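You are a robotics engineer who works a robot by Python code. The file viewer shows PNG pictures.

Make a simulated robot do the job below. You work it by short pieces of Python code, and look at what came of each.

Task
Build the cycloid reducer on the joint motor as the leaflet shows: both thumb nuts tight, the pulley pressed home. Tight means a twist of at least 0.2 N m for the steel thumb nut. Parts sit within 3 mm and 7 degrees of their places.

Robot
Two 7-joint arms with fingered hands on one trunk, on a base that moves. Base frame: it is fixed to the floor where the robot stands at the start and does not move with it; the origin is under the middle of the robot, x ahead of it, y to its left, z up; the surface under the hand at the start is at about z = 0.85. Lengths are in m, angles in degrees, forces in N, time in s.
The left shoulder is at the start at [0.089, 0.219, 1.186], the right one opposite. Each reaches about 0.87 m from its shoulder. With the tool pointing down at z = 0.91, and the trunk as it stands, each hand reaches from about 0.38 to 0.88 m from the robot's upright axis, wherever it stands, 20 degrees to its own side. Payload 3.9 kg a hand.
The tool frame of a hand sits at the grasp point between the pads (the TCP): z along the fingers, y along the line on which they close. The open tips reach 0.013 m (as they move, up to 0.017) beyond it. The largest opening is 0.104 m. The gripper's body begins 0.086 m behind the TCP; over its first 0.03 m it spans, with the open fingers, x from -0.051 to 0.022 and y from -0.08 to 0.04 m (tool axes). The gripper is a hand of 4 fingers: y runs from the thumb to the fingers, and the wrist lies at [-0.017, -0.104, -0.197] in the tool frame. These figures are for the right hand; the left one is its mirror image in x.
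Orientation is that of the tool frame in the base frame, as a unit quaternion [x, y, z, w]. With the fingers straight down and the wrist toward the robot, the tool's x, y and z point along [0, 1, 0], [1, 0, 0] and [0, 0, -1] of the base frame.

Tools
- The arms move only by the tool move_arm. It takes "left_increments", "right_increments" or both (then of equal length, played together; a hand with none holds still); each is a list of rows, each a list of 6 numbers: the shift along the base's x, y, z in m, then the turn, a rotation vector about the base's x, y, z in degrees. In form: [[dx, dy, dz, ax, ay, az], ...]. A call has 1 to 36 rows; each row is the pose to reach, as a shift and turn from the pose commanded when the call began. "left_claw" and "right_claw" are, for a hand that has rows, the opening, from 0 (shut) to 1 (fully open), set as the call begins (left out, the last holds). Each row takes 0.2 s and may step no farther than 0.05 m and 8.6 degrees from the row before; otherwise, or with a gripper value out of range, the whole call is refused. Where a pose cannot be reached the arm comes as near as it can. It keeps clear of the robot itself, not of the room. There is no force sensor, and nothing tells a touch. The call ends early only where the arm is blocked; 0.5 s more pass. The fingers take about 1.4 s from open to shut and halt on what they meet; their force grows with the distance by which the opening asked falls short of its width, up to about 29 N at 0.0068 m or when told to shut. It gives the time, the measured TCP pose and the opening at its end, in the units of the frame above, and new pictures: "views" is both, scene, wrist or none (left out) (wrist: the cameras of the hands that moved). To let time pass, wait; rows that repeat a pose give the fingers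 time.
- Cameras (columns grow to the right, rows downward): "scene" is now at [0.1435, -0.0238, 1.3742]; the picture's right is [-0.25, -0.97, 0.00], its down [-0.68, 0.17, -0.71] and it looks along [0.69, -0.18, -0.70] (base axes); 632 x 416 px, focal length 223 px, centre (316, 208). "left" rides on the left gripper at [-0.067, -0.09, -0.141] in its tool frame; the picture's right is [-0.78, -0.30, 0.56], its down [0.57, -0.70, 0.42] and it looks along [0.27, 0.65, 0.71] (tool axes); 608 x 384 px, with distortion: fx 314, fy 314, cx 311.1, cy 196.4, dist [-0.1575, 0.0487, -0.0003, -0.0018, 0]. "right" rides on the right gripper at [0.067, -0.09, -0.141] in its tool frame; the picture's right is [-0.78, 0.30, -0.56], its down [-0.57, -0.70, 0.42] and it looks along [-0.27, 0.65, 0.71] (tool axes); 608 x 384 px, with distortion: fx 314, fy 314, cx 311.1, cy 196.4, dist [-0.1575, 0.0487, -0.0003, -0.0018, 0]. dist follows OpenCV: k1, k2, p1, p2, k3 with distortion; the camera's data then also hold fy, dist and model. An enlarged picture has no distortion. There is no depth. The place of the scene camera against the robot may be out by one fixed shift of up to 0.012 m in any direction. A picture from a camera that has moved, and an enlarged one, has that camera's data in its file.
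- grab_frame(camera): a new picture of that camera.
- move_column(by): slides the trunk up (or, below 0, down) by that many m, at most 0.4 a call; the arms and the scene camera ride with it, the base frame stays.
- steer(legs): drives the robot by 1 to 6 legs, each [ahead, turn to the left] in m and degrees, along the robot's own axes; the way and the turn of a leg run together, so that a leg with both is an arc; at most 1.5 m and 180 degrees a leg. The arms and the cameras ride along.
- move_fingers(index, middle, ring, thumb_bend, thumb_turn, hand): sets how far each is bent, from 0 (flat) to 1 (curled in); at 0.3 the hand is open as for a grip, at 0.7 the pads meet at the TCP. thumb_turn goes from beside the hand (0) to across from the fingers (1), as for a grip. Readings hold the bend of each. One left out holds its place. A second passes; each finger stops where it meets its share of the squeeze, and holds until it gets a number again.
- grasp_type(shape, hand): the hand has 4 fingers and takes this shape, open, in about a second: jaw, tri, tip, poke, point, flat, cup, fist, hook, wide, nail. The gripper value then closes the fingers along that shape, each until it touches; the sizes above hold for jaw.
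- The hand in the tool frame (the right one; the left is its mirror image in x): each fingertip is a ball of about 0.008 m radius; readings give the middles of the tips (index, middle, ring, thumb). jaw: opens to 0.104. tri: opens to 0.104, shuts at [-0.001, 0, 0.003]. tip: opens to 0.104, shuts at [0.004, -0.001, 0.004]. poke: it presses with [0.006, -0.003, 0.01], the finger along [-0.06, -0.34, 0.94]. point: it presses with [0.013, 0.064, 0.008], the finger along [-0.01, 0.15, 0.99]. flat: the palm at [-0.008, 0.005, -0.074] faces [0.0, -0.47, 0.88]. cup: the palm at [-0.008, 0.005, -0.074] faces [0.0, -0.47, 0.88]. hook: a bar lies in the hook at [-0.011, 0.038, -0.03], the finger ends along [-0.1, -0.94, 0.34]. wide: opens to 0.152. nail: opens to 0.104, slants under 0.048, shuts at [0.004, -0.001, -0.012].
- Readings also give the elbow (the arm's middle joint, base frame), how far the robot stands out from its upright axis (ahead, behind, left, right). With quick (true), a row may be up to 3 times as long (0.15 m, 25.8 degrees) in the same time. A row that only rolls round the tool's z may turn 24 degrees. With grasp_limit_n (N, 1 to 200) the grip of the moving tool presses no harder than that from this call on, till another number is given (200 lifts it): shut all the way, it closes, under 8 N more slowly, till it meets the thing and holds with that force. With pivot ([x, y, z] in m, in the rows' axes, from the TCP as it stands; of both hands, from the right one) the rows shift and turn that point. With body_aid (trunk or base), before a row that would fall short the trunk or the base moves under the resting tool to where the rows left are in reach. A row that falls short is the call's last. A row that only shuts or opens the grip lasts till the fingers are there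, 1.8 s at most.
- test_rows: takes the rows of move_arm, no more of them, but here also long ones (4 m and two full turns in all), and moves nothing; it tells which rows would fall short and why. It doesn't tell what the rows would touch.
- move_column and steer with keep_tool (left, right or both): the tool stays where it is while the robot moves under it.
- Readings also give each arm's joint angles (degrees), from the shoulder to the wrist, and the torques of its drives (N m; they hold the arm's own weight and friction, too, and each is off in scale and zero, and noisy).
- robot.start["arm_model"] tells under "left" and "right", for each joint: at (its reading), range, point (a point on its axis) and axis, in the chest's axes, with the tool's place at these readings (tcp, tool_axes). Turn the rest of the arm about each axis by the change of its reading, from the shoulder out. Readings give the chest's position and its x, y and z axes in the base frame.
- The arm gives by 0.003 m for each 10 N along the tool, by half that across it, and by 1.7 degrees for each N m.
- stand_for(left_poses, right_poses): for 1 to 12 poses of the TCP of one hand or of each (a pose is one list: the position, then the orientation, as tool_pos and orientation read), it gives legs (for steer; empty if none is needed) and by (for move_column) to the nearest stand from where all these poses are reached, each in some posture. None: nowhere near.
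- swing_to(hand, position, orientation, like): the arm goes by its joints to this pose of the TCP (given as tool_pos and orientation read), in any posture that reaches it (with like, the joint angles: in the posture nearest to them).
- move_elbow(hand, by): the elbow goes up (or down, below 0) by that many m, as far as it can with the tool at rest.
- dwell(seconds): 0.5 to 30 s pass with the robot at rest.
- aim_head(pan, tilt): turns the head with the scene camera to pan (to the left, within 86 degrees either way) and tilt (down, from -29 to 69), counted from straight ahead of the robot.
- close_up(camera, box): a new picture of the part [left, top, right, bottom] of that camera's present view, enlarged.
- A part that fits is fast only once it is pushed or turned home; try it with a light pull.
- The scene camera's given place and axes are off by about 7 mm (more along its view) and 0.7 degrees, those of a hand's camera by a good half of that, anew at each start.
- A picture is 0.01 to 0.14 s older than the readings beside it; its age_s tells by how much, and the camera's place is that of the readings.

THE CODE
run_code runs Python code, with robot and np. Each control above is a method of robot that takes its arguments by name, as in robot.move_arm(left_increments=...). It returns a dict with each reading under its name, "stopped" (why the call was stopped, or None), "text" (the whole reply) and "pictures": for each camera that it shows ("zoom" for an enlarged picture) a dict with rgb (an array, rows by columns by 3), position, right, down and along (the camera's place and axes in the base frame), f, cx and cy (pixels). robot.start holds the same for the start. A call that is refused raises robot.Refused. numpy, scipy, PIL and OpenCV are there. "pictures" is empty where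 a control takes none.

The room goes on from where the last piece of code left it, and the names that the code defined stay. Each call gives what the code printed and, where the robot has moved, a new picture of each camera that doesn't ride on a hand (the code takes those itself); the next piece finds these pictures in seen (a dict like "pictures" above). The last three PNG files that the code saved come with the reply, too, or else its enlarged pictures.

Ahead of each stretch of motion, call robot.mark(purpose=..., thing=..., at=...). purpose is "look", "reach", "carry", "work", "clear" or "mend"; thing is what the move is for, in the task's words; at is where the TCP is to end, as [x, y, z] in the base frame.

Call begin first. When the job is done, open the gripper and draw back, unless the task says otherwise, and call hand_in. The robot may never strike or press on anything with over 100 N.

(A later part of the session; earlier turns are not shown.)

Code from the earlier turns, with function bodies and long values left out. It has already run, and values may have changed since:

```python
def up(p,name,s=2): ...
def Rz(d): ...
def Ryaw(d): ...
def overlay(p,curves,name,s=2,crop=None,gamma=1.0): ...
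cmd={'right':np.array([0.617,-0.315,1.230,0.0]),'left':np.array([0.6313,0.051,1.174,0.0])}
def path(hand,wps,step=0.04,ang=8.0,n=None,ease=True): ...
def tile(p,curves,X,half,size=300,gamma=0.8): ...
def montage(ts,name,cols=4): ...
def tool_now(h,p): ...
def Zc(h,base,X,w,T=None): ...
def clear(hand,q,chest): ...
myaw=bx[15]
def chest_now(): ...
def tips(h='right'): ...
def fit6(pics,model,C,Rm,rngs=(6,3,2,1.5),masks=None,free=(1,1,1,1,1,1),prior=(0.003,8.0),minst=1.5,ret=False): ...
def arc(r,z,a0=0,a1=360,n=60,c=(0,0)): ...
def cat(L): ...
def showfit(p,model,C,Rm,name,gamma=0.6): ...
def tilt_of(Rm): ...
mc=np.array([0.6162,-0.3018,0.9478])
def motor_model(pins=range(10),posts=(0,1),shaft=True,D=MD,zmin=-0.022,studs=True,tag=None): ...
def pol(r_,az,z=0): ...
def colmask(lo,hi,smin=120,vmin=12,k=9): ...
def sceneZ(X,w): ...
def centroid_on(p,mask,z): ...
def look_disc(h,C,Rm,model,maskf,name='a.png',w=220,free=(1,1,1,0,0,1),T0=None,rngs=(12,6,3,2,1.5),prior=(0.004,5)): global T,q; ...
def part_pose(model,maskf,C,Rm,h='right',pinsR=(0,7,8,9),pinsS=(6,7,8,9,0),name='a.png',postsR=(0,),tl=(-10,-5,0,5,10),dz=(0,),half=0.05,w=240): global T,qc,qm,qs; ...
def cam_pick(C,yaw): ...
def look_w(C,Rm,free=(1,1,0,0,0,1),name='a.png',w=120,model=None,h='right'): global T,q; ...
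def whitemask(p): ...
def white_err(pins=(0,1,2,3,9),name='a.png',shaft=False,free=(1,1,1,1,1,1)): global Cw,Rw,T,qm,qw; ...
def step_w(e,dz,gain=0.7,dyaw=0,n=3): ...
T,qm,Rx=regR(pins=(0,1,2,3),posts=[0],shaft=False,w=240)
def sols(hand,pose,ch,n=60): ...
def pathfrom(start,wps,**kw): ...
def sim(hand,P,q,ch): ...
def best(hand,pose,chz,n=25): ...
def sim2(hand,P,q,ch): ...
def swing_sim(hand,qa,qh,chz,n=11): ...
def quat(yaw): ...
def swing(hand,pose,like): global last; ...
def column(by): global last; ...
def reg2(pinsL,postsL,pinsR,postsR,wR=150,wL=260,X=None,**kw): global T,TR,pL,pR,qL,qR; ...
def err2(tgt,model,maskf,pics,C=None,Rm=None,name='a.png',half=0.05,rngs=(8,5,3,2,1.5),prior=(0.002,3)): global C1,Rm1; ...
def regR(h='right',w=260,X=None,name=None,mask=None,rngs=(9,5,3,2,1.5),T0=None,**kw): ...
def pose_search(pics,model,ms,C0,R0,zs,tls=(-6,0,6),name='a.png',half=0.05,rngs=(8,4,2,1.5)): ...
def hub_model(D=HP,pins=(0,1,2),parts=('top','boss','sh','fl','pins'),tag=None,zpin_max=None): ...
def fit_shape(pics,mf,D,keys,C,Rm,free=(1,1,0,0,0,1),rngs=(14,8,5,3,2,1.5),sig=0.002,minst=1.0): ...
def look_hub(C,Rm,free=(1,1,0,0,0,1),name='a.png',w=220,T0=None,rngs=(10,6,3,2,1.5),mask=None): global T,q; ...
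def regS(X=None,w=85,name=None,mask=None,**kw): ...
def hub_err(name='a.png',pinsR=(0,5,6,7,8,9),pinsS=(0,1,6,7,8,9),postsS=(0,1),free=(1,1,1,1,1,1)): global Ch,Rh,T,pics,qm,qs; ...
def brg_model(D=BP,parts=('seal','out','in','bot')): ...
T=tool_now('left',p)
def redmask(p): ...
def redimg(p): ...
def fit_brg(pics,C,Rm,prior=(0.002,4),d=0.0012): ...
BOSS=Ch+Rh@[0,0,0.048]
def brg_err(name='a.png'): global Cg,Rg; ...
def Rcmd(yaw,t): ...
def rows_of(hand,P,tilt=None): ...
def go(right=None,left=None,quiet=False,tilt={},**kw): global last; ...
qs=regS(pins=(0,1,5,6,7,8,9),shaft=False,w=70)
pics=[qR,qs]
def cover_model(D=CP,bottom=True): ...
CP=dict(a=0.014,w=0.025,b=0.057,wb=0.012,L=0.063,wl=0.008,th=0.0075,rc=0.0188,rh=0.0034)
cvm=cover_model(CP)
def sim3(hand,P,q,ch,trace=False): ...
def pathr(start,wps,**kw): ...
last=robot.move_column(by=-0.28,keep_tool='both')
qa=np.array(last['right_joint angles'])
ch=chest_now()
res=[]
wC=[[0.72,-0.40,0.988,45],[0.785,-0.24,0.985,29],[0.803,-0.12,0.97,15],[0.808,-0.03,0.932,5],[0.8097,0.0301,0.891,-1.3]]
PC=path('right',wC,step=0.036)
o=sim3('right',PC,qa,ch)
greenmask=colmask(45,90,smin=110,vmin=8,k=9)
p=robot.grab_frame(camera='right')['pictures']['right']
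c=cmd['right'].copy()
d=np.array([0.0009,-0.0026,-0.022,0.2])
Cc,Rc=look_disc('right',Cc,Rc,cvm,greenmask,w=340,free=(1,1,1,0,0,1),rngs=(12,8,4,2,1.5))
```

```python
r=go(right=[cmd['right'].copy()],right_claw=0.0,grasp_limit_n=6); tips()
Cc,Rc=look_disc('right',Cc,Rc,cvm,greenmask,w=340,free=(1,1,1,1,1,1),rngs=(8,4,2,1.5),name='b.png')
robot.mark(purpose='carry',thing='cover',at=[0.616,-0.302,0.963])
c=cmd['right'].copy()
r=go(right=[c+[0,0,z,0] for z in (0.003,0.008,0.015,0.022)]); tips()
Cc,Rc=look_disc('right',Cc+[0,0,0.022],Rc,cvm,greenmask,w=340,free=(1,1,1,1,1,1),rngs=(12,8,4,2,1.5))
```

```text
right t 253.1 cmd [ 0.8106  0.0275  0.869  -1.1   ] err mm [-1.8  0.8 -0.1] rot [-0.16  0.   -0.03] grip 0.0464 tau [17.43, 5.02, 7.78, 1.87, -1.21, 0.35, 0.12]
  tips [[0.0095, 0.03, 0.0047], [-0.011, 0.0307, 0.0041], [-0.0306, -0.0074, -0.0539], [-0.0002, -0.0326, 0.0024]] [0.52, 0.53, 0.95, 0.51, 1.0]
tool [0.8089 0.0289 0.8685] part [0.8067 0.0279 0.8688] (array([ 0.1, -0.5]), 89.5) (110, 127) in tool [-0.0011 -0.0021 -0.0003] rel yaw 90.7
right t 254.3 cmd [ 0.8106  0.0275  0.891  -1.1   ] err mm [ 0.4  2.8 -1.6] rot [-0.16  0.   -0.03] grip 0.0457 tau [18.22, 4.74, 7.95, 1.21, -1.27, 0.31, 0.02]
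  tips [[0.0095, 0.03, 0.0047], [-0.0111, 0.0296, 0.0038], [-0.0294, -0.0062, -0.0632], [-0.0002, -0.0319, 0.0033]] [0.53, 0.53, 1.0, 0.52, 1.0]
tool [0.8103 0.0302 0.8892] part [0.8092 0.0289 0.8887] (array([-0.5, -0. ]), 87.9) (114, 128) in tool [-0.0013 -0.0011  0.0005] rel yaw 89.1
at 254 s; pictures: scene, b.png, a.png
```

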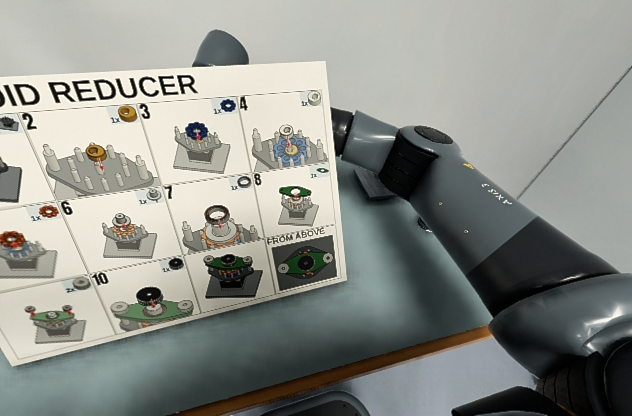

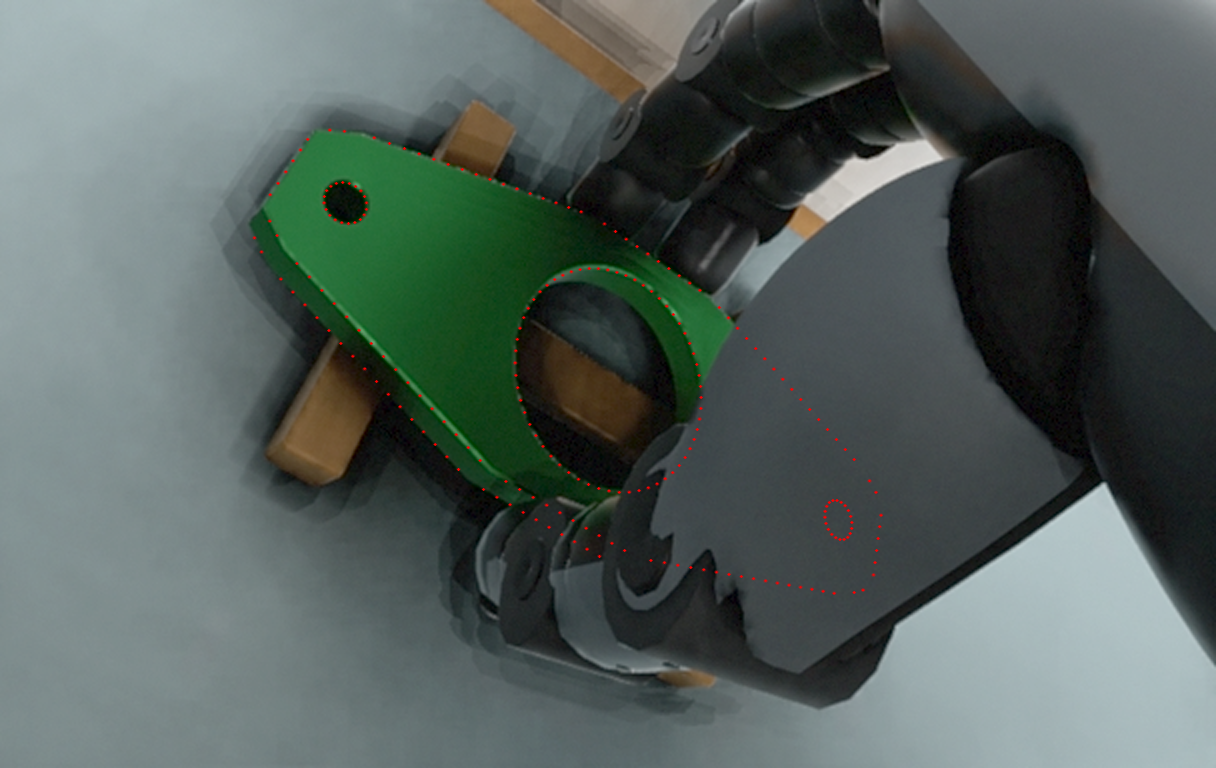

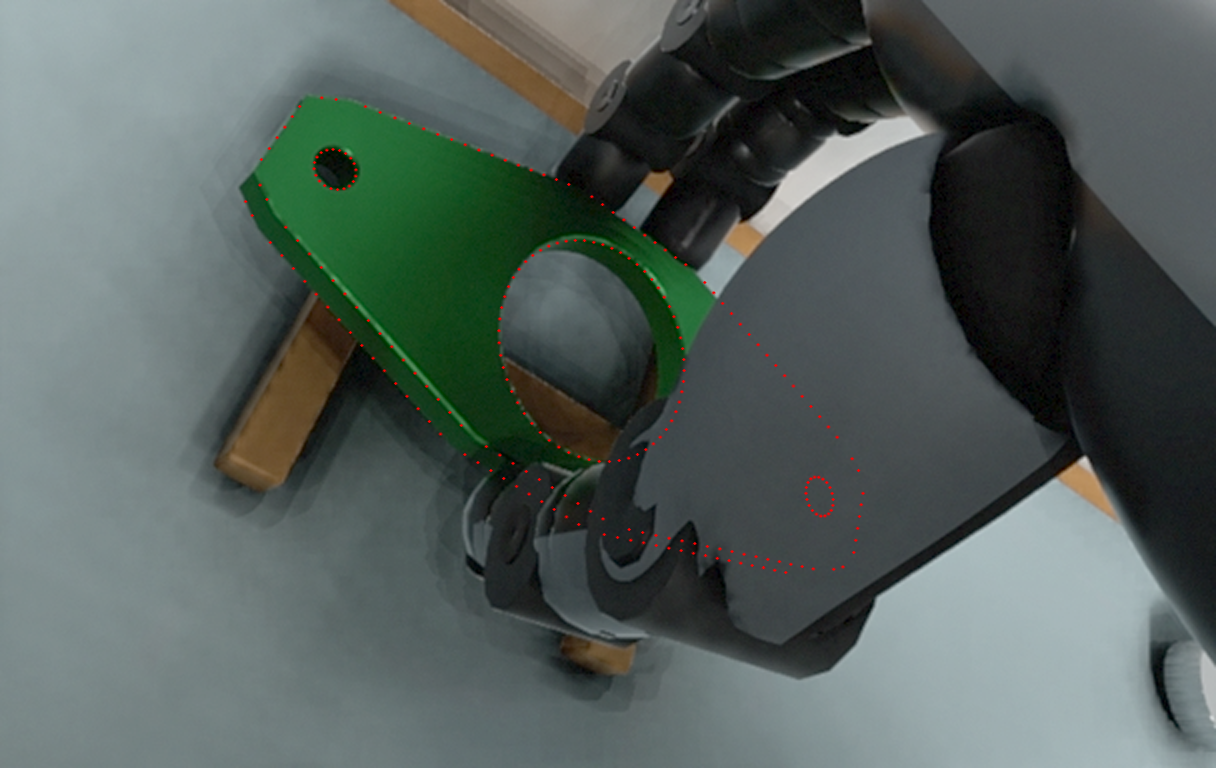

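```python
HELD=(T[1].T@(Cc-T[0]),T[1].T@Rc)
yaw=myaw-(tilt_of(Rc)[1]-cmd['right'][3]); tgtC=mc+[0,0,0.007+0.0075]
g=np.r_[mc+[0,0,0.0255+0.0075]-Ryaw(yaw)@HELD[0],yaw]; print(g)
w=[[0.808,-0.03,0.932,4],[0.798,-0.12,0.972,9],[0.755,-0.23,1.0,7],[0.66,-0.293,1.003,1],[g[0]+0.004,g[1],0.997,yaw],g]
PC=path('right',w,step=0.03); o=sim3('right',PC,np.array(last['right_joint angles']),chest_now()); print(len(PC),np.round(o[0]),o[1:])
assert o[1]['fore']>0.058 and o[1]['motor']>0.07
r=go(right=PC); tips(); print(last['right_joint angles'])
p=robot.grab_frame(camera='right')['pictures']['right']; T=tool_now('right',p); q=Zc('right',p,mc+[0,0,0.015],330,T); overlay(q,[],'b.png',gamma=0.7)
s=sceneZ(mc+[0,0,0.015],100); overlay(s,[],'c.png',gamma=0.7)
```

```text
[ 0.6173 -0.3006  0.9813 -1.8047]
17 [ 45. 102. -17. 128.  89. -78.  51.] ({'fore': 0.067, 'wrist': 0.106, 'upper': 0.139, 'hand': 0.151, 'cam': 0.113, 'low': 0.995, 'motor': 0.079, 'elb_motor': 0.09, 'up_motor': 0.11, 'elb_leaf': 0.077}, 16, 78)
right t 258.2 cmd [ 0.6173 -0.3006  0.9813 -1.8047] err mm [ 0.8  3.3 -1.9] rot [0.17 0.32 0.18] grip 0.0447 tau [7.82, 8.41, 7.95, -2.59, -1.1, 0.64, 0.09]
  tips [[0.0095, 0.03, 0.0047], [-0.0111, 0.0296, 0.0038], [-0.0307, -0.0038, -0.0631], [-0.0002, -0.0319, 0.0033]] [0.53, 0.53, 1.0, 0.52, 1.0]
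[44.9, 100.6, -16.5, 128.5, 89.0, -78.7, 50.8]
at 258 s; pictures: scene, b.png, c.png
```

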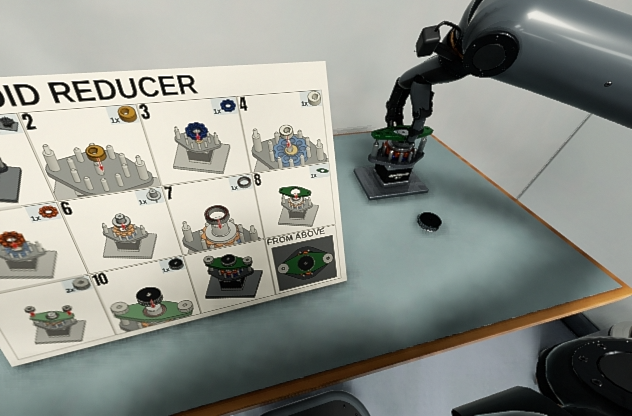

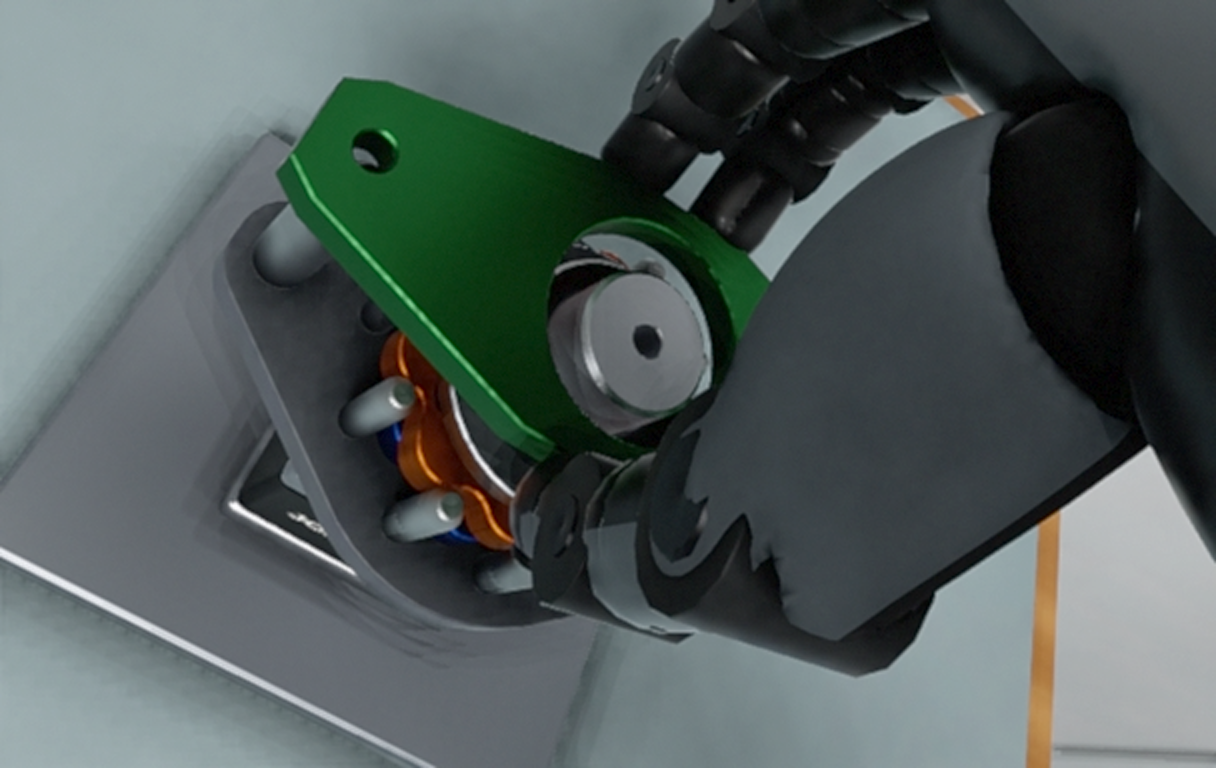

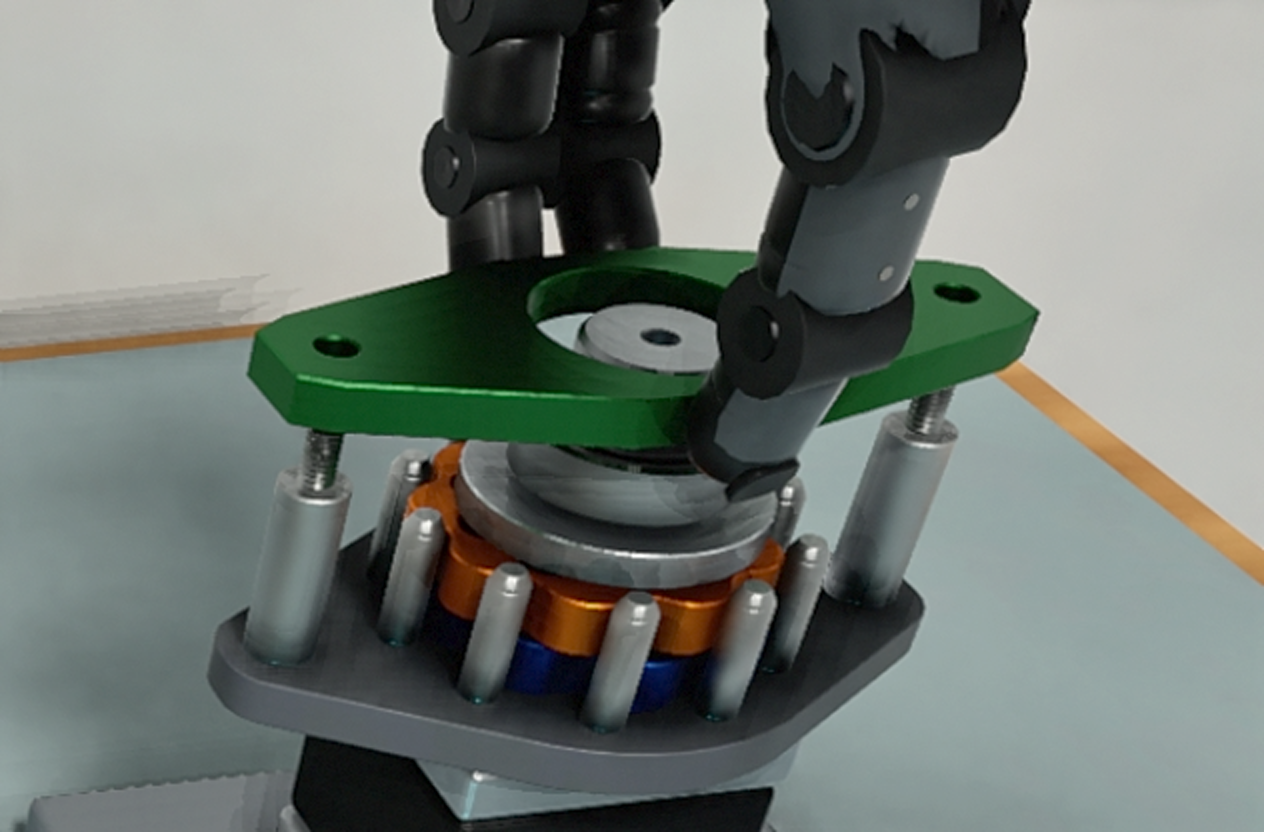

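```python
_mm=motor_model
def motor_model(boss=False,**kw):
    m0=_mm(**kw)
    if not boss: return m0
    def m(v):
        az=np.degrees(np.arctan2(v[1],v[0])); z=BOSS[2]-mc[2]
        return cat([m0(v),arc(0.01145,z,0,360,50),arc(0.01245,z-0.001,az-80,az+81,50),arc(0.0028,z-0.0002,0,360,20)])
    return m
def notgreen(p): return (1-greenmask(p)).astype(np.uint8)
def cover_err(name='a.png'):
    global T,Cc,Rc,qm,qs,pics
    T,qm,Rx=regR('right',pins=(7,8,9),posts=[0],shaft=False,boss=True,w=330,X=mc+[0,0,0.015],mask=notgreen)
    qs=regS(pins=(0,1,6,7,8,9),posts=(0,1),shaft=False,w=100,X=mc+[0,0,0.015],mask=notgreen); pics=[qm,qs]
    C=T[0]+T[1]@HELD[0]; Rm=T[1]@HELD[1]; ms=[greenmask(p) for p in pics]
    out=[fit6(pics,cvm,C+[a,b,0],Rm,rngs=(8,5,3,2,1.5),prior=(0.002,3),masks=ms) for a,b in ((0,0),(0.001,0),(-0.001,0),(0,0.001),(0,-0.001))]
    Cc,Rc,info=max(out,key=lambda o:o[2][0]); b=Cc+Rc@[0,0,-CP['th']]
    print('bottom',np.round((b-mc)*1e3,2),tilt_of(Rc),info,'in tool',T[1].T@(Cc-T[0]))
    for s_ in (1,-1): print('   hole',s_,np.round((b+Rc@[s_*0.053,0,0]-mc-pol(s_*0.053,myaw))*1e3,2))
    mm=motor_model(shaft=False,boss=True)
    montage([tile(p,[Cc+cvm(Rc.T@(p['position']-Cc))[0]@Rc.T,(mc+mm(Rz(-myaw)@(p['position']-mc))[0]@Rz(myaw).T,1)],mc+[0,0.01*(i==0),0.015],0.068,760,0.6) for i,p in enumerate(pics)],name,2)
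    return b-mc
e=cover_err()
```

```text
reg right (148, 165) tool [ 0.617  -0.2981  0.9785] vs read [ 0.5 -0.6 -0.4] vs cmd [-0.3  2.5 -2.8] rot [-0.46  0.38  0.21]
reg scene (179, 217) [ 1.7  1.3 -7.6]
bottom [-0.67  2.42 23.43] (array([ 0.9, -0.2]), 88.5) (227, 268) in tool [-0.0013 -0.0013 -0.0002]
   hole 1 [-1.89  2.47 23.62]
   hole -1 [ 0.54  2.38 23.24]
at 258 s; pictures: a.png
```

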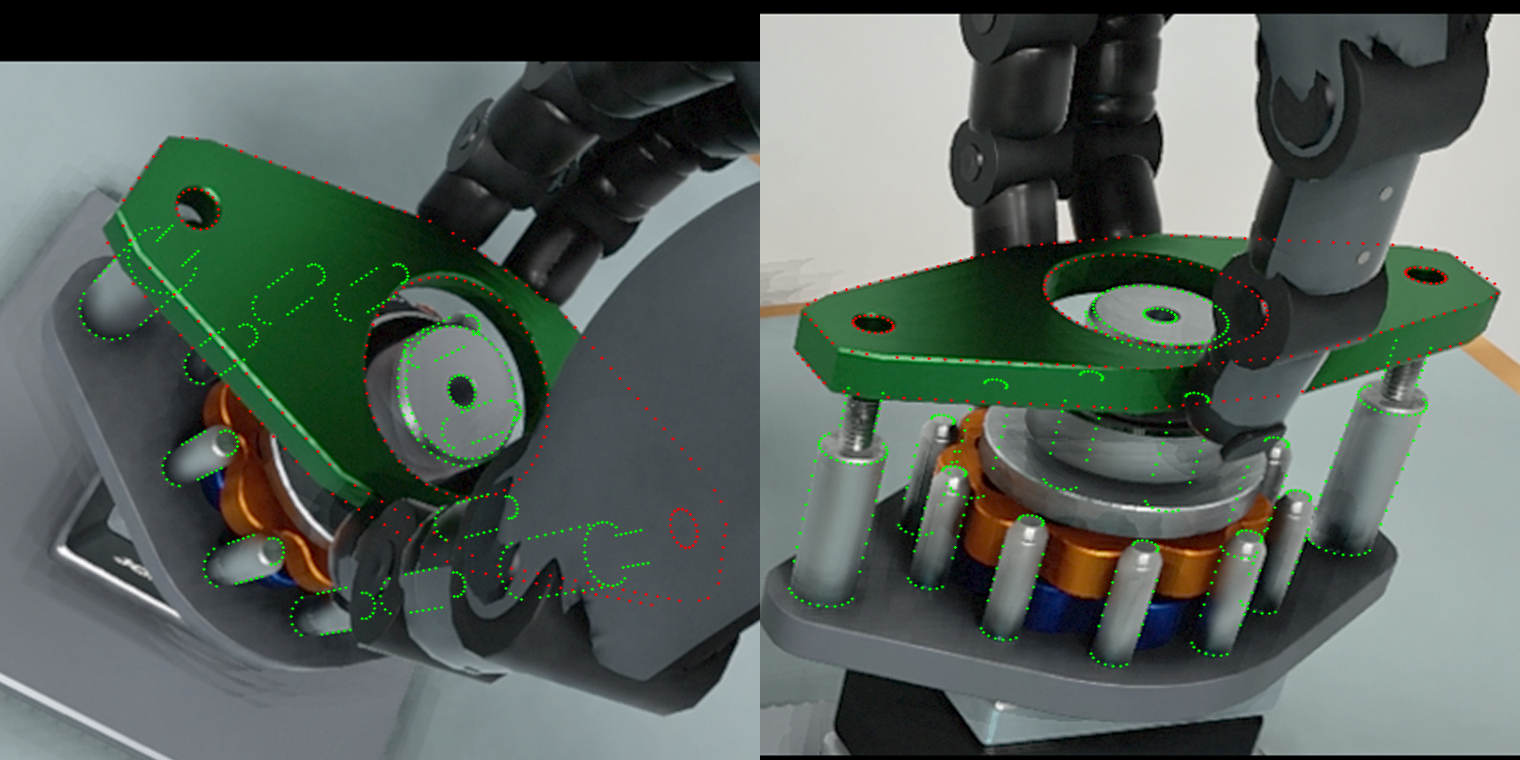

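```python
HELD=(T[1].T@(Cc-T[0]),T[1].T@Rc)
c=cmd['right'].copy(); d=np.array([0.0004,-0.0013,-0.001,-1.2])
r=go(right=[c+d*0.6,c+d])
e=cover_err()
```

```text
right t 258.8 cmd [ 0.6177 -0.3019  0.9803 -3.0047] err mm [-0.5  1.7 -1.5] rot [0.   0.16 0.  ] grip 0.0447 tau [8.55, 7.62, 7.86, -2.73, -1.24, 0.44, 0.06]
reg right (144, 159) tool [ 0.6178 -0.3     0.978 ] vs read [ 1.2  0.4 -1.4] vs cmd [ 0.1  1.9 -2.3] rot [-0.44  0.39  0.06]
reg scene (163, 208) [ 1.   1.2 -8.5]
bottom [-0.03  0.61 23.06] (array([ 0.9, -0.3]), 87.2) (216, 265) in tool [-0.0013 -0.0015 -0.0003]
   hole 1 [-0.04  0.61 23.33]
   hole -1 [-0.03  0.61 22.78]
at 259 s; pictures: scene, a.png
```

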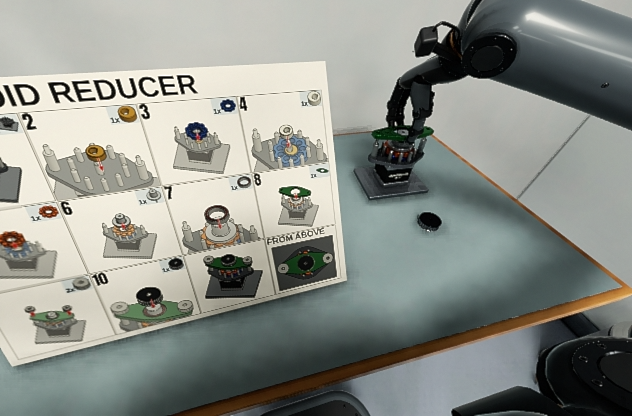

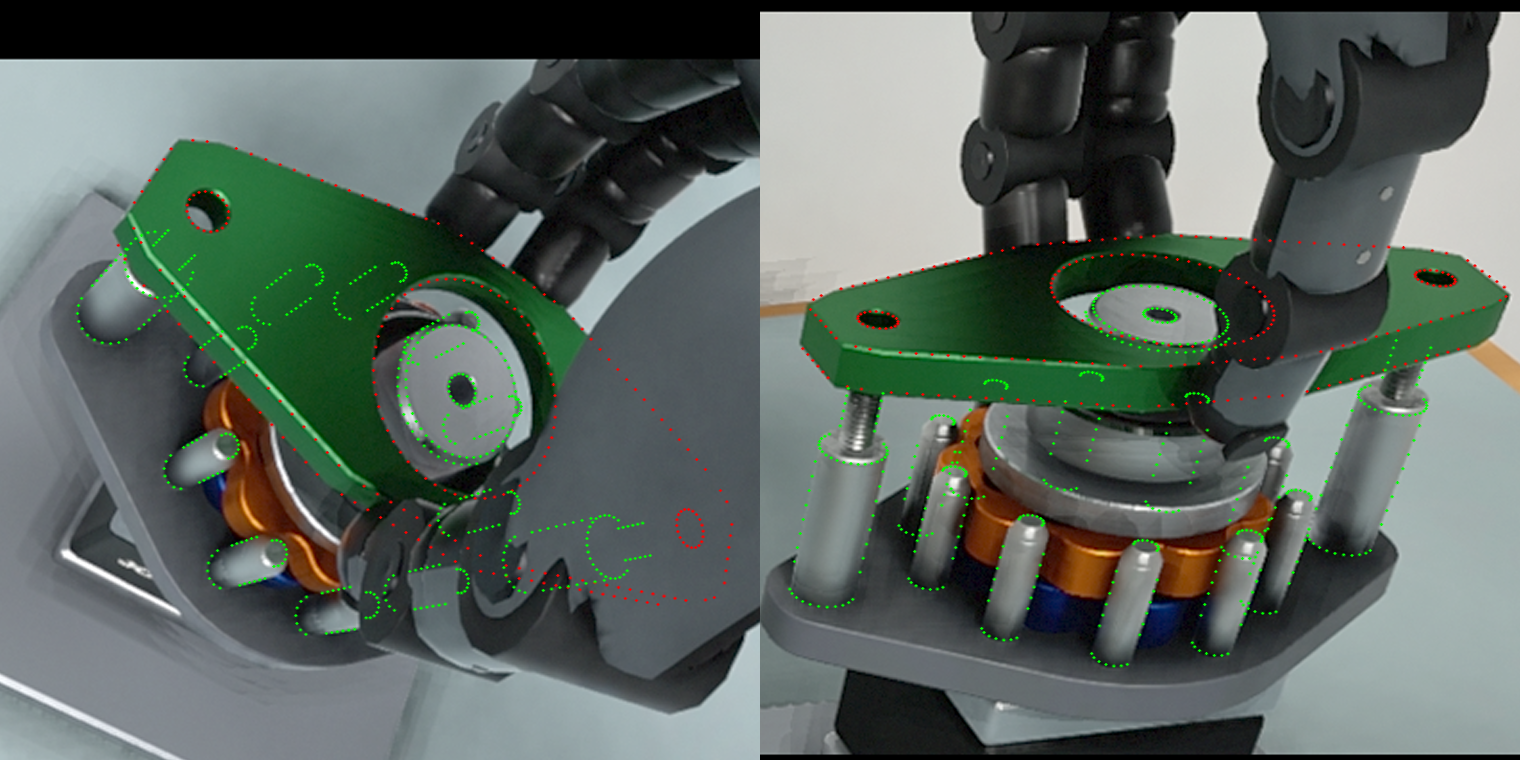

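```python
c=cmd['right'].copy(); d=np.array([0,-0.0002,0,0])
r=go(right=[c+d+[0,0,-z,0] for z in (0.0015,0.004,0.0065)]); tips()
e=cover_err()
```

```text
right t 259.7 cmd [ 0.6177 -0.3021  0.9738 -3.0047] err mm [-1.2  2.  -1.5] rot [0.   0.16 0.  ] grip 0.0447 tau [7.89, 8.83, 7.64, -2.79, -1.23, 0.55, 0.04]
  tips [[0.0095, 0.03, 0.0047], [-0.0111, 0.0296, 0.0038], [-0.0307, -0.0038, -0.0631], [-0.0002, -0.0319, 0.0033]] [0.53, 0.53, 1.0, 0.52, 1.0]
reg right (155, 168) tool [ 0.6174 -0.3012  0.9707] vs read [ 1.  -1.5 -1.8] vs cmd [-0.3  0.8 -3.1] rot [-0.2   0.63  0.03]
reg scene (148, 182) [ 0.3  1.6 -9.3]
bottom [-0.59 -0.39 16.39] (array([ 0.8, -0.2]), 86.9) (196, 265) in tool [-0.0011 -0.0017 -0.0009]
   hole 1 [-0.31 -0.4  16.51]
   hole -1 [-0.86 -0.37 16.26]
at 260 s; pictures: scene, a.png
```

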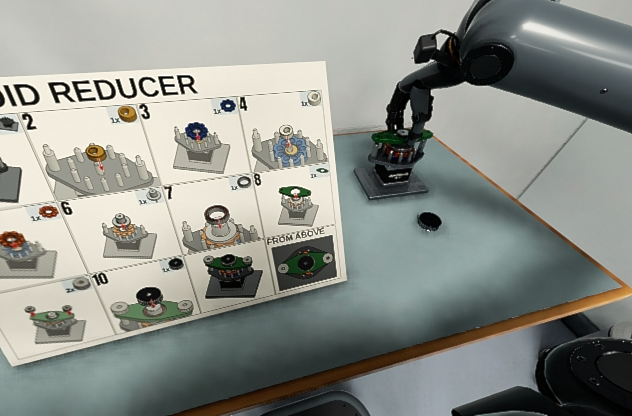

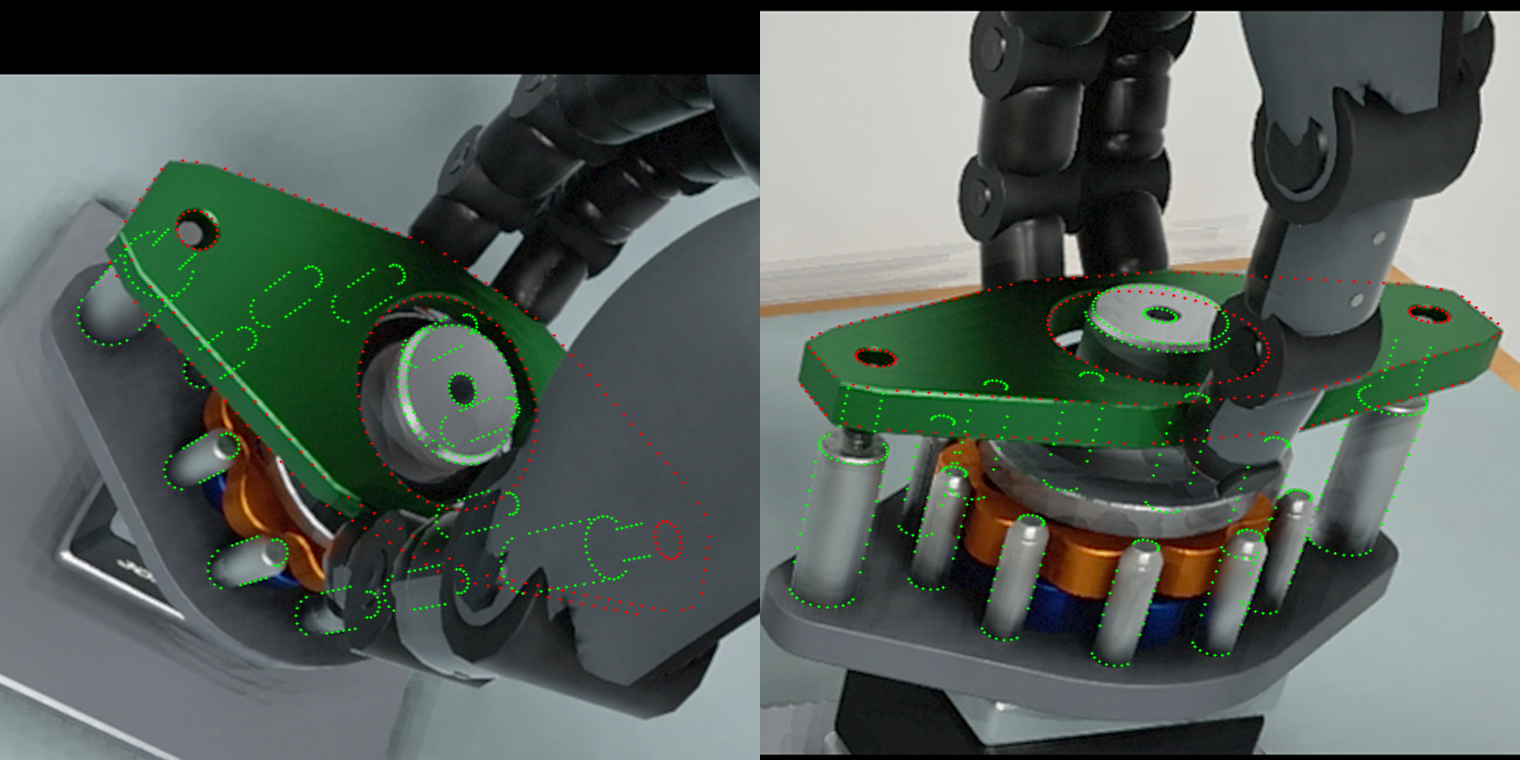

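```python
c=cmd['right'].copy(); d=np.array([0.0002,0.0001,0,0.2])
r=go(right=[c+d+[0,0,-z,0] for z in (0.002,0.0045,0.007,0.0098)]); tips()
e=cover_err()
```

```text
right t 260.9 cmd [ 0.6179 -0.302   0.964  -2.8047] err mm [ 0.5  1.3 -0.2] rot [ 0.    0.16 -0.11] grip 0.0451 tau [6.62, 8.72, 7.06, -2.89, -1.3, 0.08, -0.07]
  tips [[0.0095, 0.03, 0.0047], [-0.0111, 0.0296, 0.0038], [-0.0307, -0.0038, -0.0631], [-0.0002, -0.0319, 0.0033]] [0.53, 0.53, 1.0, 0.52, 1.0]
reg right (136, 140) tool [ 0.6172 -0.3014  0.9634] vs read [ 0.  -0.9 -0.8] vs cmd [-0.7  0.5 -0.6] rot [-0.46  0.27 -0.09]
reg scene (127, 152) [ 1.7  1.3 -7.4]
bottom [-0.6  -0.21  8.48] (array([ 1. , -0.1]), 87.0) (183, 224) in tool [-0.0007 -0.0015 -0.0003]
   hole 1 [-0.45 -0.22  8.51]
   hole -1 [-0.75 -0.2   8.44]
at 261 s; pictures: scene, a.png
```

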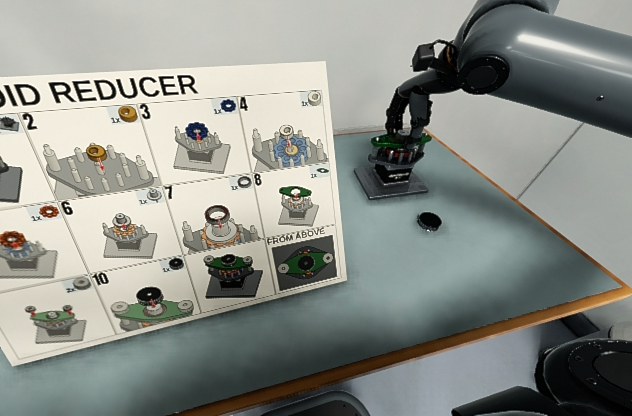

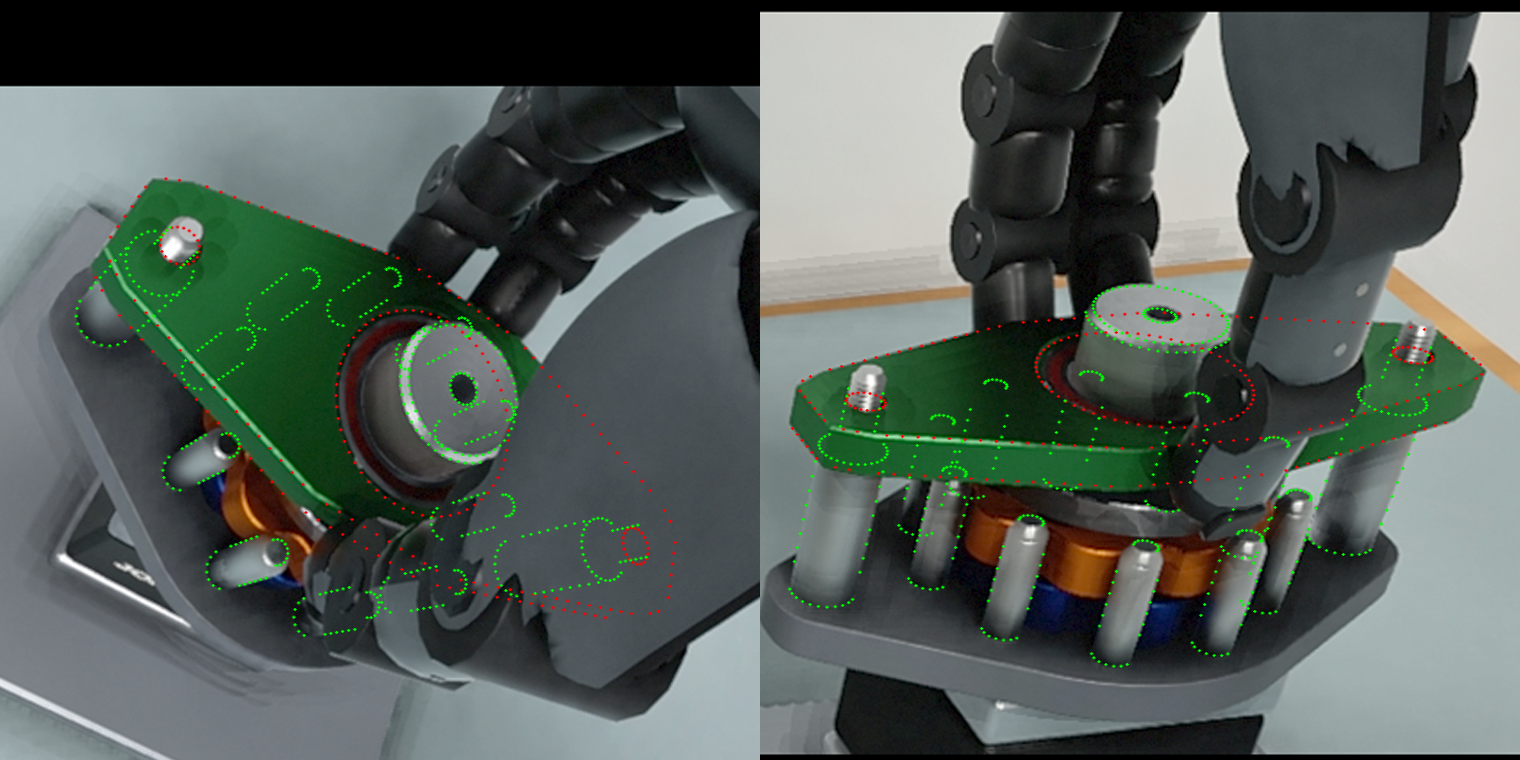

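```python
c=cmd['right'].copy()
r=go(right=[c+[0.0003,0,-0.0018,0]]); tips()
e=cover_err()
```

```text
right t 261.3 cmd [ 0.6182 -0.302   0.9622 -2.8047] err mm [0.3 1.4 1.4] rot [ 0.    0.16 -0.27] grip 0.0451 tau [7.16, 7.74, 6.61, -2.52, -1.0, 0.14, 0.03]
  tips [[0.0095, 0.03, 0.0047], [-0.0111, 0.0296, 0.0038], [-0.0307, -0.0038, -0.0631], [-0.0002, -0.0319, 0.0033]] [0.53, 0.53, 1.0, 0.52, 1.0]
reg right (134, 142) tool [ 0.6171 -0.3012  0.9637] vs read [-0.1 -0.8 -0.3] vs cmd [-1.1  0.8  1.5] rot [-0.66  0.2  -0.11]
reg scene (127, 154) [ 2.   1.4 -6.6]
bottom [-0.27 -0.49  8.29] (array([-0.4,  0.1]), 87.2) (192, 216) in tool [-0.0012 -0.0012  0.0001]
   hole 1 [-0.28 -0.49  8.26]
   hole -1 [-0.27 -0.49  8.33]
at 261 s; pictures: scene, a.png
```

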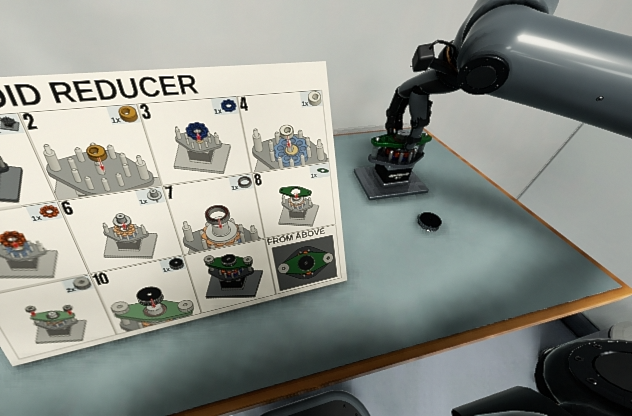

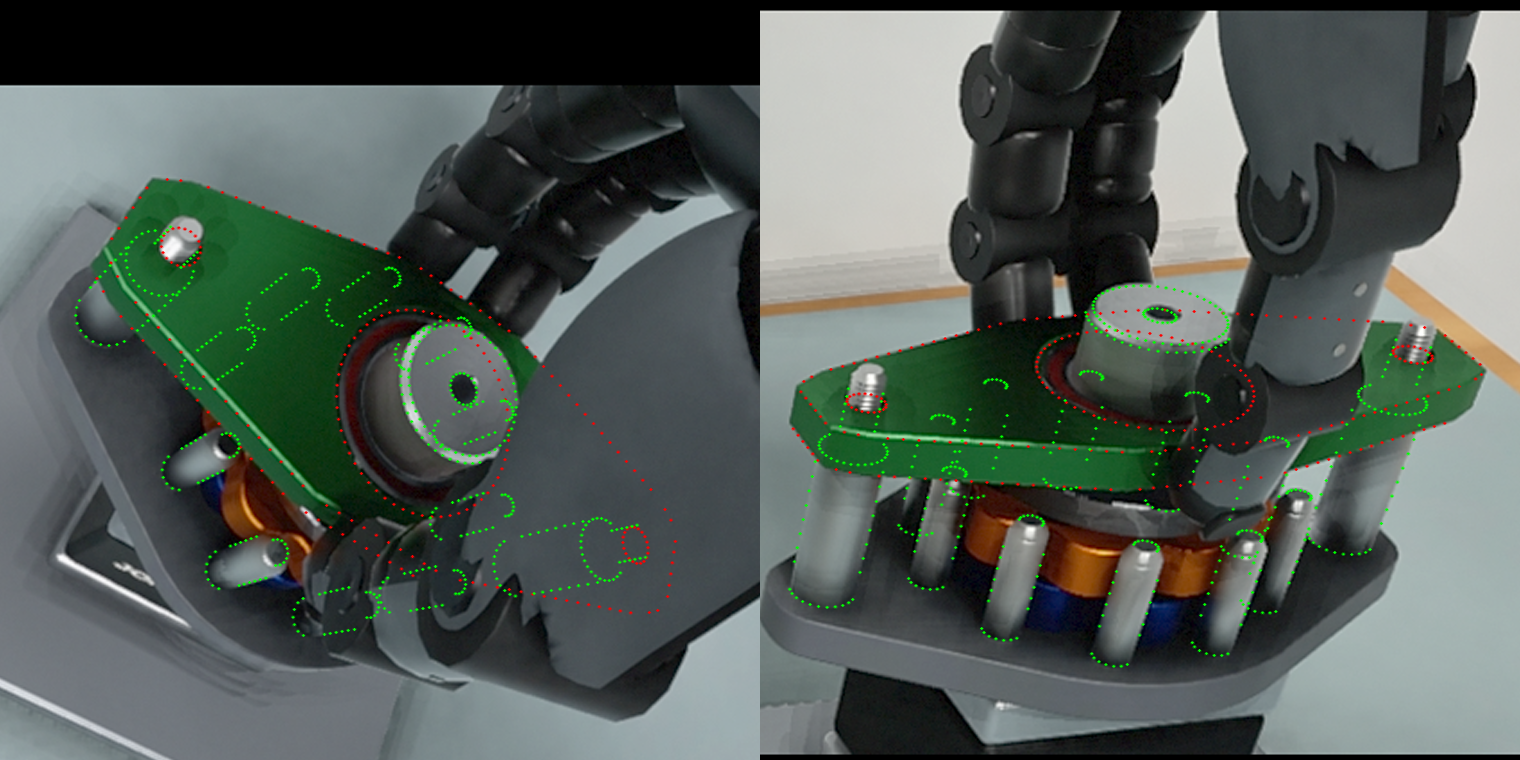

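```python
COVER=(Cc.copy(),Rc.copy())
STUD={'L':mc+pol(0.053,myaw)+[0,0,0.021],'R':mc-pol(0.053,myaw)+[0,0,0.021]}; print(STUD)
ch=chest_now(); qa=np.array(last['right_joint angles']); nA=np.array([0.729,-0.087,0.862]); nB=np.array([0.838,-0.193,0.862])
for up_ in (0.18,0.24,0.30):
    chz=(ch[0]+[0,0,up_],ch[1]); st=cmd['right']+[0,0,up_,0]
    P=pathr(st,[[0.68,-0.2,1.05,35],[0.725,-0.10,0.93,60],[0.729,-0.087,0.862,60]],step=0.04); o=sim3('right',P,qa,chz)
    print('up',up_,'pick A',None if o is None else (np.round(o[0]),o[1]['fore'],o[1]['cam'],o[1]['motor'],o[2:]))
    if o is None: continue
    for s_ in 'LR':
        S_=STUD[s_]
        P=pathr([0.729,-0.087,0.862,60],[[0.72,-0.11,0.95,65],[0.66,-0.2,1.01,80],[S_[0],S_[1],1.0,90],[S_[0],S_[1],0.98,90]],step=0.04); o1=sim3('right',P,o[0],chz); qq=o1[0]
        for hi,lo in ((150,0),(170,0),(190,0),(170,-40)):
            cyc_=[[S_[0],S_[1],0.978,y] for y in np.r_[np.linspace(90,hi,6),np.tile(np.r_[np.linspace(hi,lo,14),np.linspace(lo,hi,14)],4)]]
            o2=sim3('right',cyc_,qq,chz); print('   ',s_,hi,lo,None if o2 is None else (np.round(o2[0]),{k:o2[1][k] for k in ('fore','wrist','cam','hand','elb_leaf')},o2[2:]))
```

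```text
{'L': array([ 0.6188, -0.2489,  0.9688]), 'R': array([ 0.6136, -0.3547,  0.9688])}
up 0.18 pick A (array([ 50.,  47., -50.,  95.,  74., -57., -12.]), 0.091, 0.07, 0.096, (15, 57))
    L 150 0 (array([  62.,   62.,  -46.,   90.,  121., -113., -101.]), {'fore': 0.152, 'wrist': 0.152, 'cam': 0.068, 'hand': 0.145, 'elb_leaf': 0.279}, (0, 43))
    L 170 0 (array([  78.,   63.,  -69.,   89.,  125., -113., -122.]), {'fore': 0.156, 'wrist': 0.156, 'cam': 0.068, 'hand': 0.145, 'elb_leaf': 0.263}, (0, 39))
    L 190 0 (array([  90.,   62.,  -85.,   91.,  124., -112., -141.]), {'fore': 0.155, 'wrist': 0.158, 'cam': 0.068, 'hand': 0.145, 'elb_leaf': 0.248}, (0, 37))
    L 170 -40 (array([  77.,   63.,  -67.,   89.,  124., -113., -121.]), {'fore': 0.102, 'wrist': 0.097, 'cam': 0.034, 'hand': 0.095, 'elb_leaf': 0.263}, (0, 39))
    R 150 0 (array([  64.,   73.,  -53.,   84.,  122., -115., -116.]), {'fore': 0.237, 'wrist': 0.237, 'cam': 0.172, 'hand': 0.245, 'elb_leaf': 0.341}, (0, 35))
    R 170 0 (array([  80.,   73.,  -76.,   85.,  124., -115., -136.]), {'fore': 0.236, 'wrist': 0.236, 'cam': 0.172, 'hand': 0.242, 'elb_leaf': 0.323}, (0, 36))
    R 190 0 (array([  89.,   72.,  -89.,   90.,  119., -114., -154.]), {'fore': 0.212, 'wrist': 0.212, 'cam': 0.172, 'hand': 0.238, 'elb_leaf': 0.309}, (0, 37))
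    R 170 -40 (array([  79.,   73.,  -75.,   86.,  123., -115., -136.]), {'fore': 0.178, 'wrist': 0.178, 'cam': 0.132, 'hand': 0.194, 'elb_leaf': 0.323}, (0, 36))
up 0.24 pick A (array([ 47.,  44., -54.,  90.,  72., -52., -15.]), 0.09, 0.07, 0.109, (14, 52))
    L 150 0 (array([  57.,   60.,  -49.,   89.,  115., -108., -105.]), {'fore': 0.151, 'wrist': 0.151, 'cam': 0.068, 'hand': 0.145, 'elb_leaf': 0.278}, (3, 40))
    L 170 0 (array([  67.,   59.,  -62.,   88.,  116., -112., -122.]), {'fore': 0.157, 'wrist': 0.157, 'cam': 0.068, 'hand': 0.145, 'elb_leaf': 0.262}, (0, 35))
    L 190 0 (array([  77.,   59.,  -76.,   90.,  115., -112., -140.]), {'fore': 0.155, 'wrist': 0.159, 'cam': 0.068, 'hand': 0.145, 'elb_leaf': 0.25}, (0, 32))
    L 170 -40 (array([  66.,   59.,  -60.,   88.,  115., -112., -122.]), {'fore': 0.098, 'wrist': 0.095, 'cam': 0.034, 'hand': 0.095, 'elb_leaf': 0.262}, (0, 36))
    R 150 0 (array([  51.,   66.,  -43.,   84.,  112., -115., -117.]), {'fore': 0.244, 'wrist': 0.244, 'cam': 0.172, 'hand': 0.245, 'elb_leaf': 0.339}, (0, 29))
    R 170 0 (array([  64.,   68.,  -62.,   85.,  113., -115., -136.]), {'fore': 0.245, 'wrist': 0.245, 'cam': 0.172, 'hand': 0.242, 'elb_leaf': 0.325}, (0, 28))
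    R 190 0 (array([  71.,   69.,  -73.,   90.,  109., -115., -152.]), {'fore': 0.212, 'wrist': 0.212, 'cam': 0.172, 'hand': 0.238, 'elb_leaf': 0.312}, (0, 29))
    R 170 -40 (array([  64.,   68.,  -62.,   85.,  113., -115., -135.]), {'fore': 0.182, 'wrist': 0.182, 'cam': 0.132, 'hand': 0.194, 'elb_leaf': 0.325}, (0, 28))
up 0.3 pick A (array([ 45.,  40., -58.,  83.,  72., -46., -19.]), 0.089, 0.07, 0.121, (13, 46))
    L 150 0 (array([  58.,   59.,  -58.,   86.,  114., -101., -111.]), {'fore': 0.15, 'wrist': 0.15, 'cam': 0.068, 'hand': 0.145, 'elb_leaf': 0.282}, (9, 33))
    L 170 0 (array([  60.,   55.,  -61.,   85.,  109., -109., -125.]), {'fore': 0.15, 'wrist': 0.15, 'cam': 0.068, 'hand': 0.145, 'elb_leaf': 0.257}, (1, 34))
    L 190 0 (array([  67.,   54.,  -71.,   88.,  106., -111., -141.]), {'fore': 0.154, 'wrist': 0.157, 'cam': 0.068, 'hand': 0.145, 'elb_leaf': 0.246}, (0, 29))
    L 170 -40 (array([  60.,   55.,  -60.,   85.,  108., -109., -125.]), {'fore': 0.088, 'wrist': 0.087, 'cam': 0.034, 'hand': 0.095, 'elb_leaf': 0.257}, (1, 34))
    R 150 0 (array([  51.,   64.,  -50.,   81.,  110., -108., -122.]), {'fore': 0.244, 'wrist': 0.244, 'cam': 0.172, 'hand': 0.245, 'elb_leaf': 0.337}, (4, 26))
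    R 170 0 (array([  55.,   63.,  -57.,   82.,  105., -113., -138.]), {'fore': 0.247, 'wrist': 0.247, 'cam': 0.172, 'hand': 0.242, 'elb_leaf': 0.32}, (0, 24))
    R 190 0 (array([  61.,   64.,  -67.,   87.,  100., -113., -153.]), {'fore': 0.212, 'wrist': 0.212, 'cam': 0.172, 'hand': 0.238, 'elb_leaf': 0.31}, (0, 23))
    R 170 -40 (array([  54.,   62.,  -55.,   82.,  104., -114., -137.]), {'fore': 0.178, 'wrist': 0.178, 'cam': 0.132, 'hand': 0.194, 'elb_leaf': 0.32}, (0, 25))
at 261 s; pictures: none, as the robot has not moved
```

```python
robot.mark(purpose='clear',thing='cover',at=[0.618,-0.302,0.99])
c=cmd['right'].copy()
r=go(right=[c+[0,0,0.0012,0],c+[0,0,0.002,0],c+[0,0,0.008,0],c+[0,0,0.02,0],c+[0,0,0.035,0]],right_claw=0.58)
robot.mark(purpose='reach',thing='thumb nut',at=[0.729,-0.087,0.862])
last=robot.move_column(by=0.30,keep_tool='right'); cmd['left']=cmd['left']+[0,0,0.30,0]
print(last['time'],last['stopped'],last['chest position'],[np.round((np.array(last[h+'_tool_pos'])-cmd[h][:3])*1e3,1) for h in cmd],last['right_joint angles'])
w=[[0.66,-0.265,1.01,20],[0.715,-0.17,0.97,48],[0.729,-0.097,0.915,60],[0.729,-0.087,0.89,60]]
P=path('right',w,step=0.035); o=sim3('right',np.vstack([P,[[0.729,-0.087,0.862,60]]]),np.array(last['right_joint angles']),chest_now()); print(np.round(o[0]),o[1:])
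```

```text
right t 262.8 cmd [ 0.6182 -0.302   0.9972 -2.8047] err mm [-1.7  1.5 -0.1] rot [ 0.09  0.24 -0.27] grip 0.0607 tau [8.4, 7.52, 7.48, -2.53, -1.11, 0.45, 0.08]
267.9 None [0.1049, -0.0075, 1.2796] [array([ 0.4,  2.2, -2. ]), array([ 1.1, -0.2,  0. ])] [17.0, 88.4, -39.7, 131.5, 37.7, -54.5, 69.0]
[ 48.  41. -62.  83.  74. -43. -18.] ({'fore': 0.087, 'wrist': 0.097, 'upper': 0.292, 'hand': 0.155, 'cam': 0.086, 'low': 1.135, 'motor': 0.123, 'elb_motor': 0.167, 'up_motor': 0.261, 'elb_leaf': 0.2}, 14, 43)
at 268 s; pictures: scene
```

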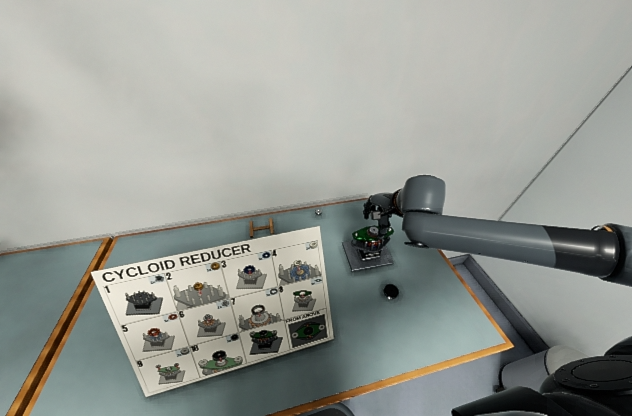

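```python
r=go(right=P,right_claw=0.36); tips()
p=robot.grab_frame(camera='right')['pictures']['right']; T=tool_now('right',p); qn=Zc('right',p,nA,110,T); overlay(qn,[],'a.png',gamma=0.8)
qs=regS(pins=(0,6,7,8,9),posts=(0,1),shaft=False,boss=True,w=70,X=mc+[0,0,0.01],mask=notgreen)
Cc,Rc,info=fit6([qs],cvm,COVER[0],COVER[1],rngs=(4,3,2,1.5),masks=[greenmask(qs)],prior=(0.001,2)); print((Cc-mc)*1e3,tilt_of(Rc),info); showfit(qs,cvm,Cc,Rc,'b.png')
```

```text
right t 270.9 cmd [ 0.729 -0.087  0.89  60.   ] err mm [-1.5  3.2 -2.7] rot [-0.14 -0.08 -0.02] grip 0.0368 tau [14.3, 5.42, 8.13, 4.22, -0.62, 0.78, 0.07]
  tips [[0.0095, 0.0254, 0.0046], [-0.0104, 0.0267, 0.0041], [-0.0302, -0.0081, -0.0534], [-0.0002, -0.027, 0.0028]] [0.56, 0.55, 0.95, 0.56, 1.0]
reg scene (144, 169) [ 4.3  4.3 -6.9]
[ 0.3219 -1.0542 14.7364] (array([-0.4,  0.9]), 86.6) (142, 151)
at 271 s; pictures: scene, a.png, b.png
```

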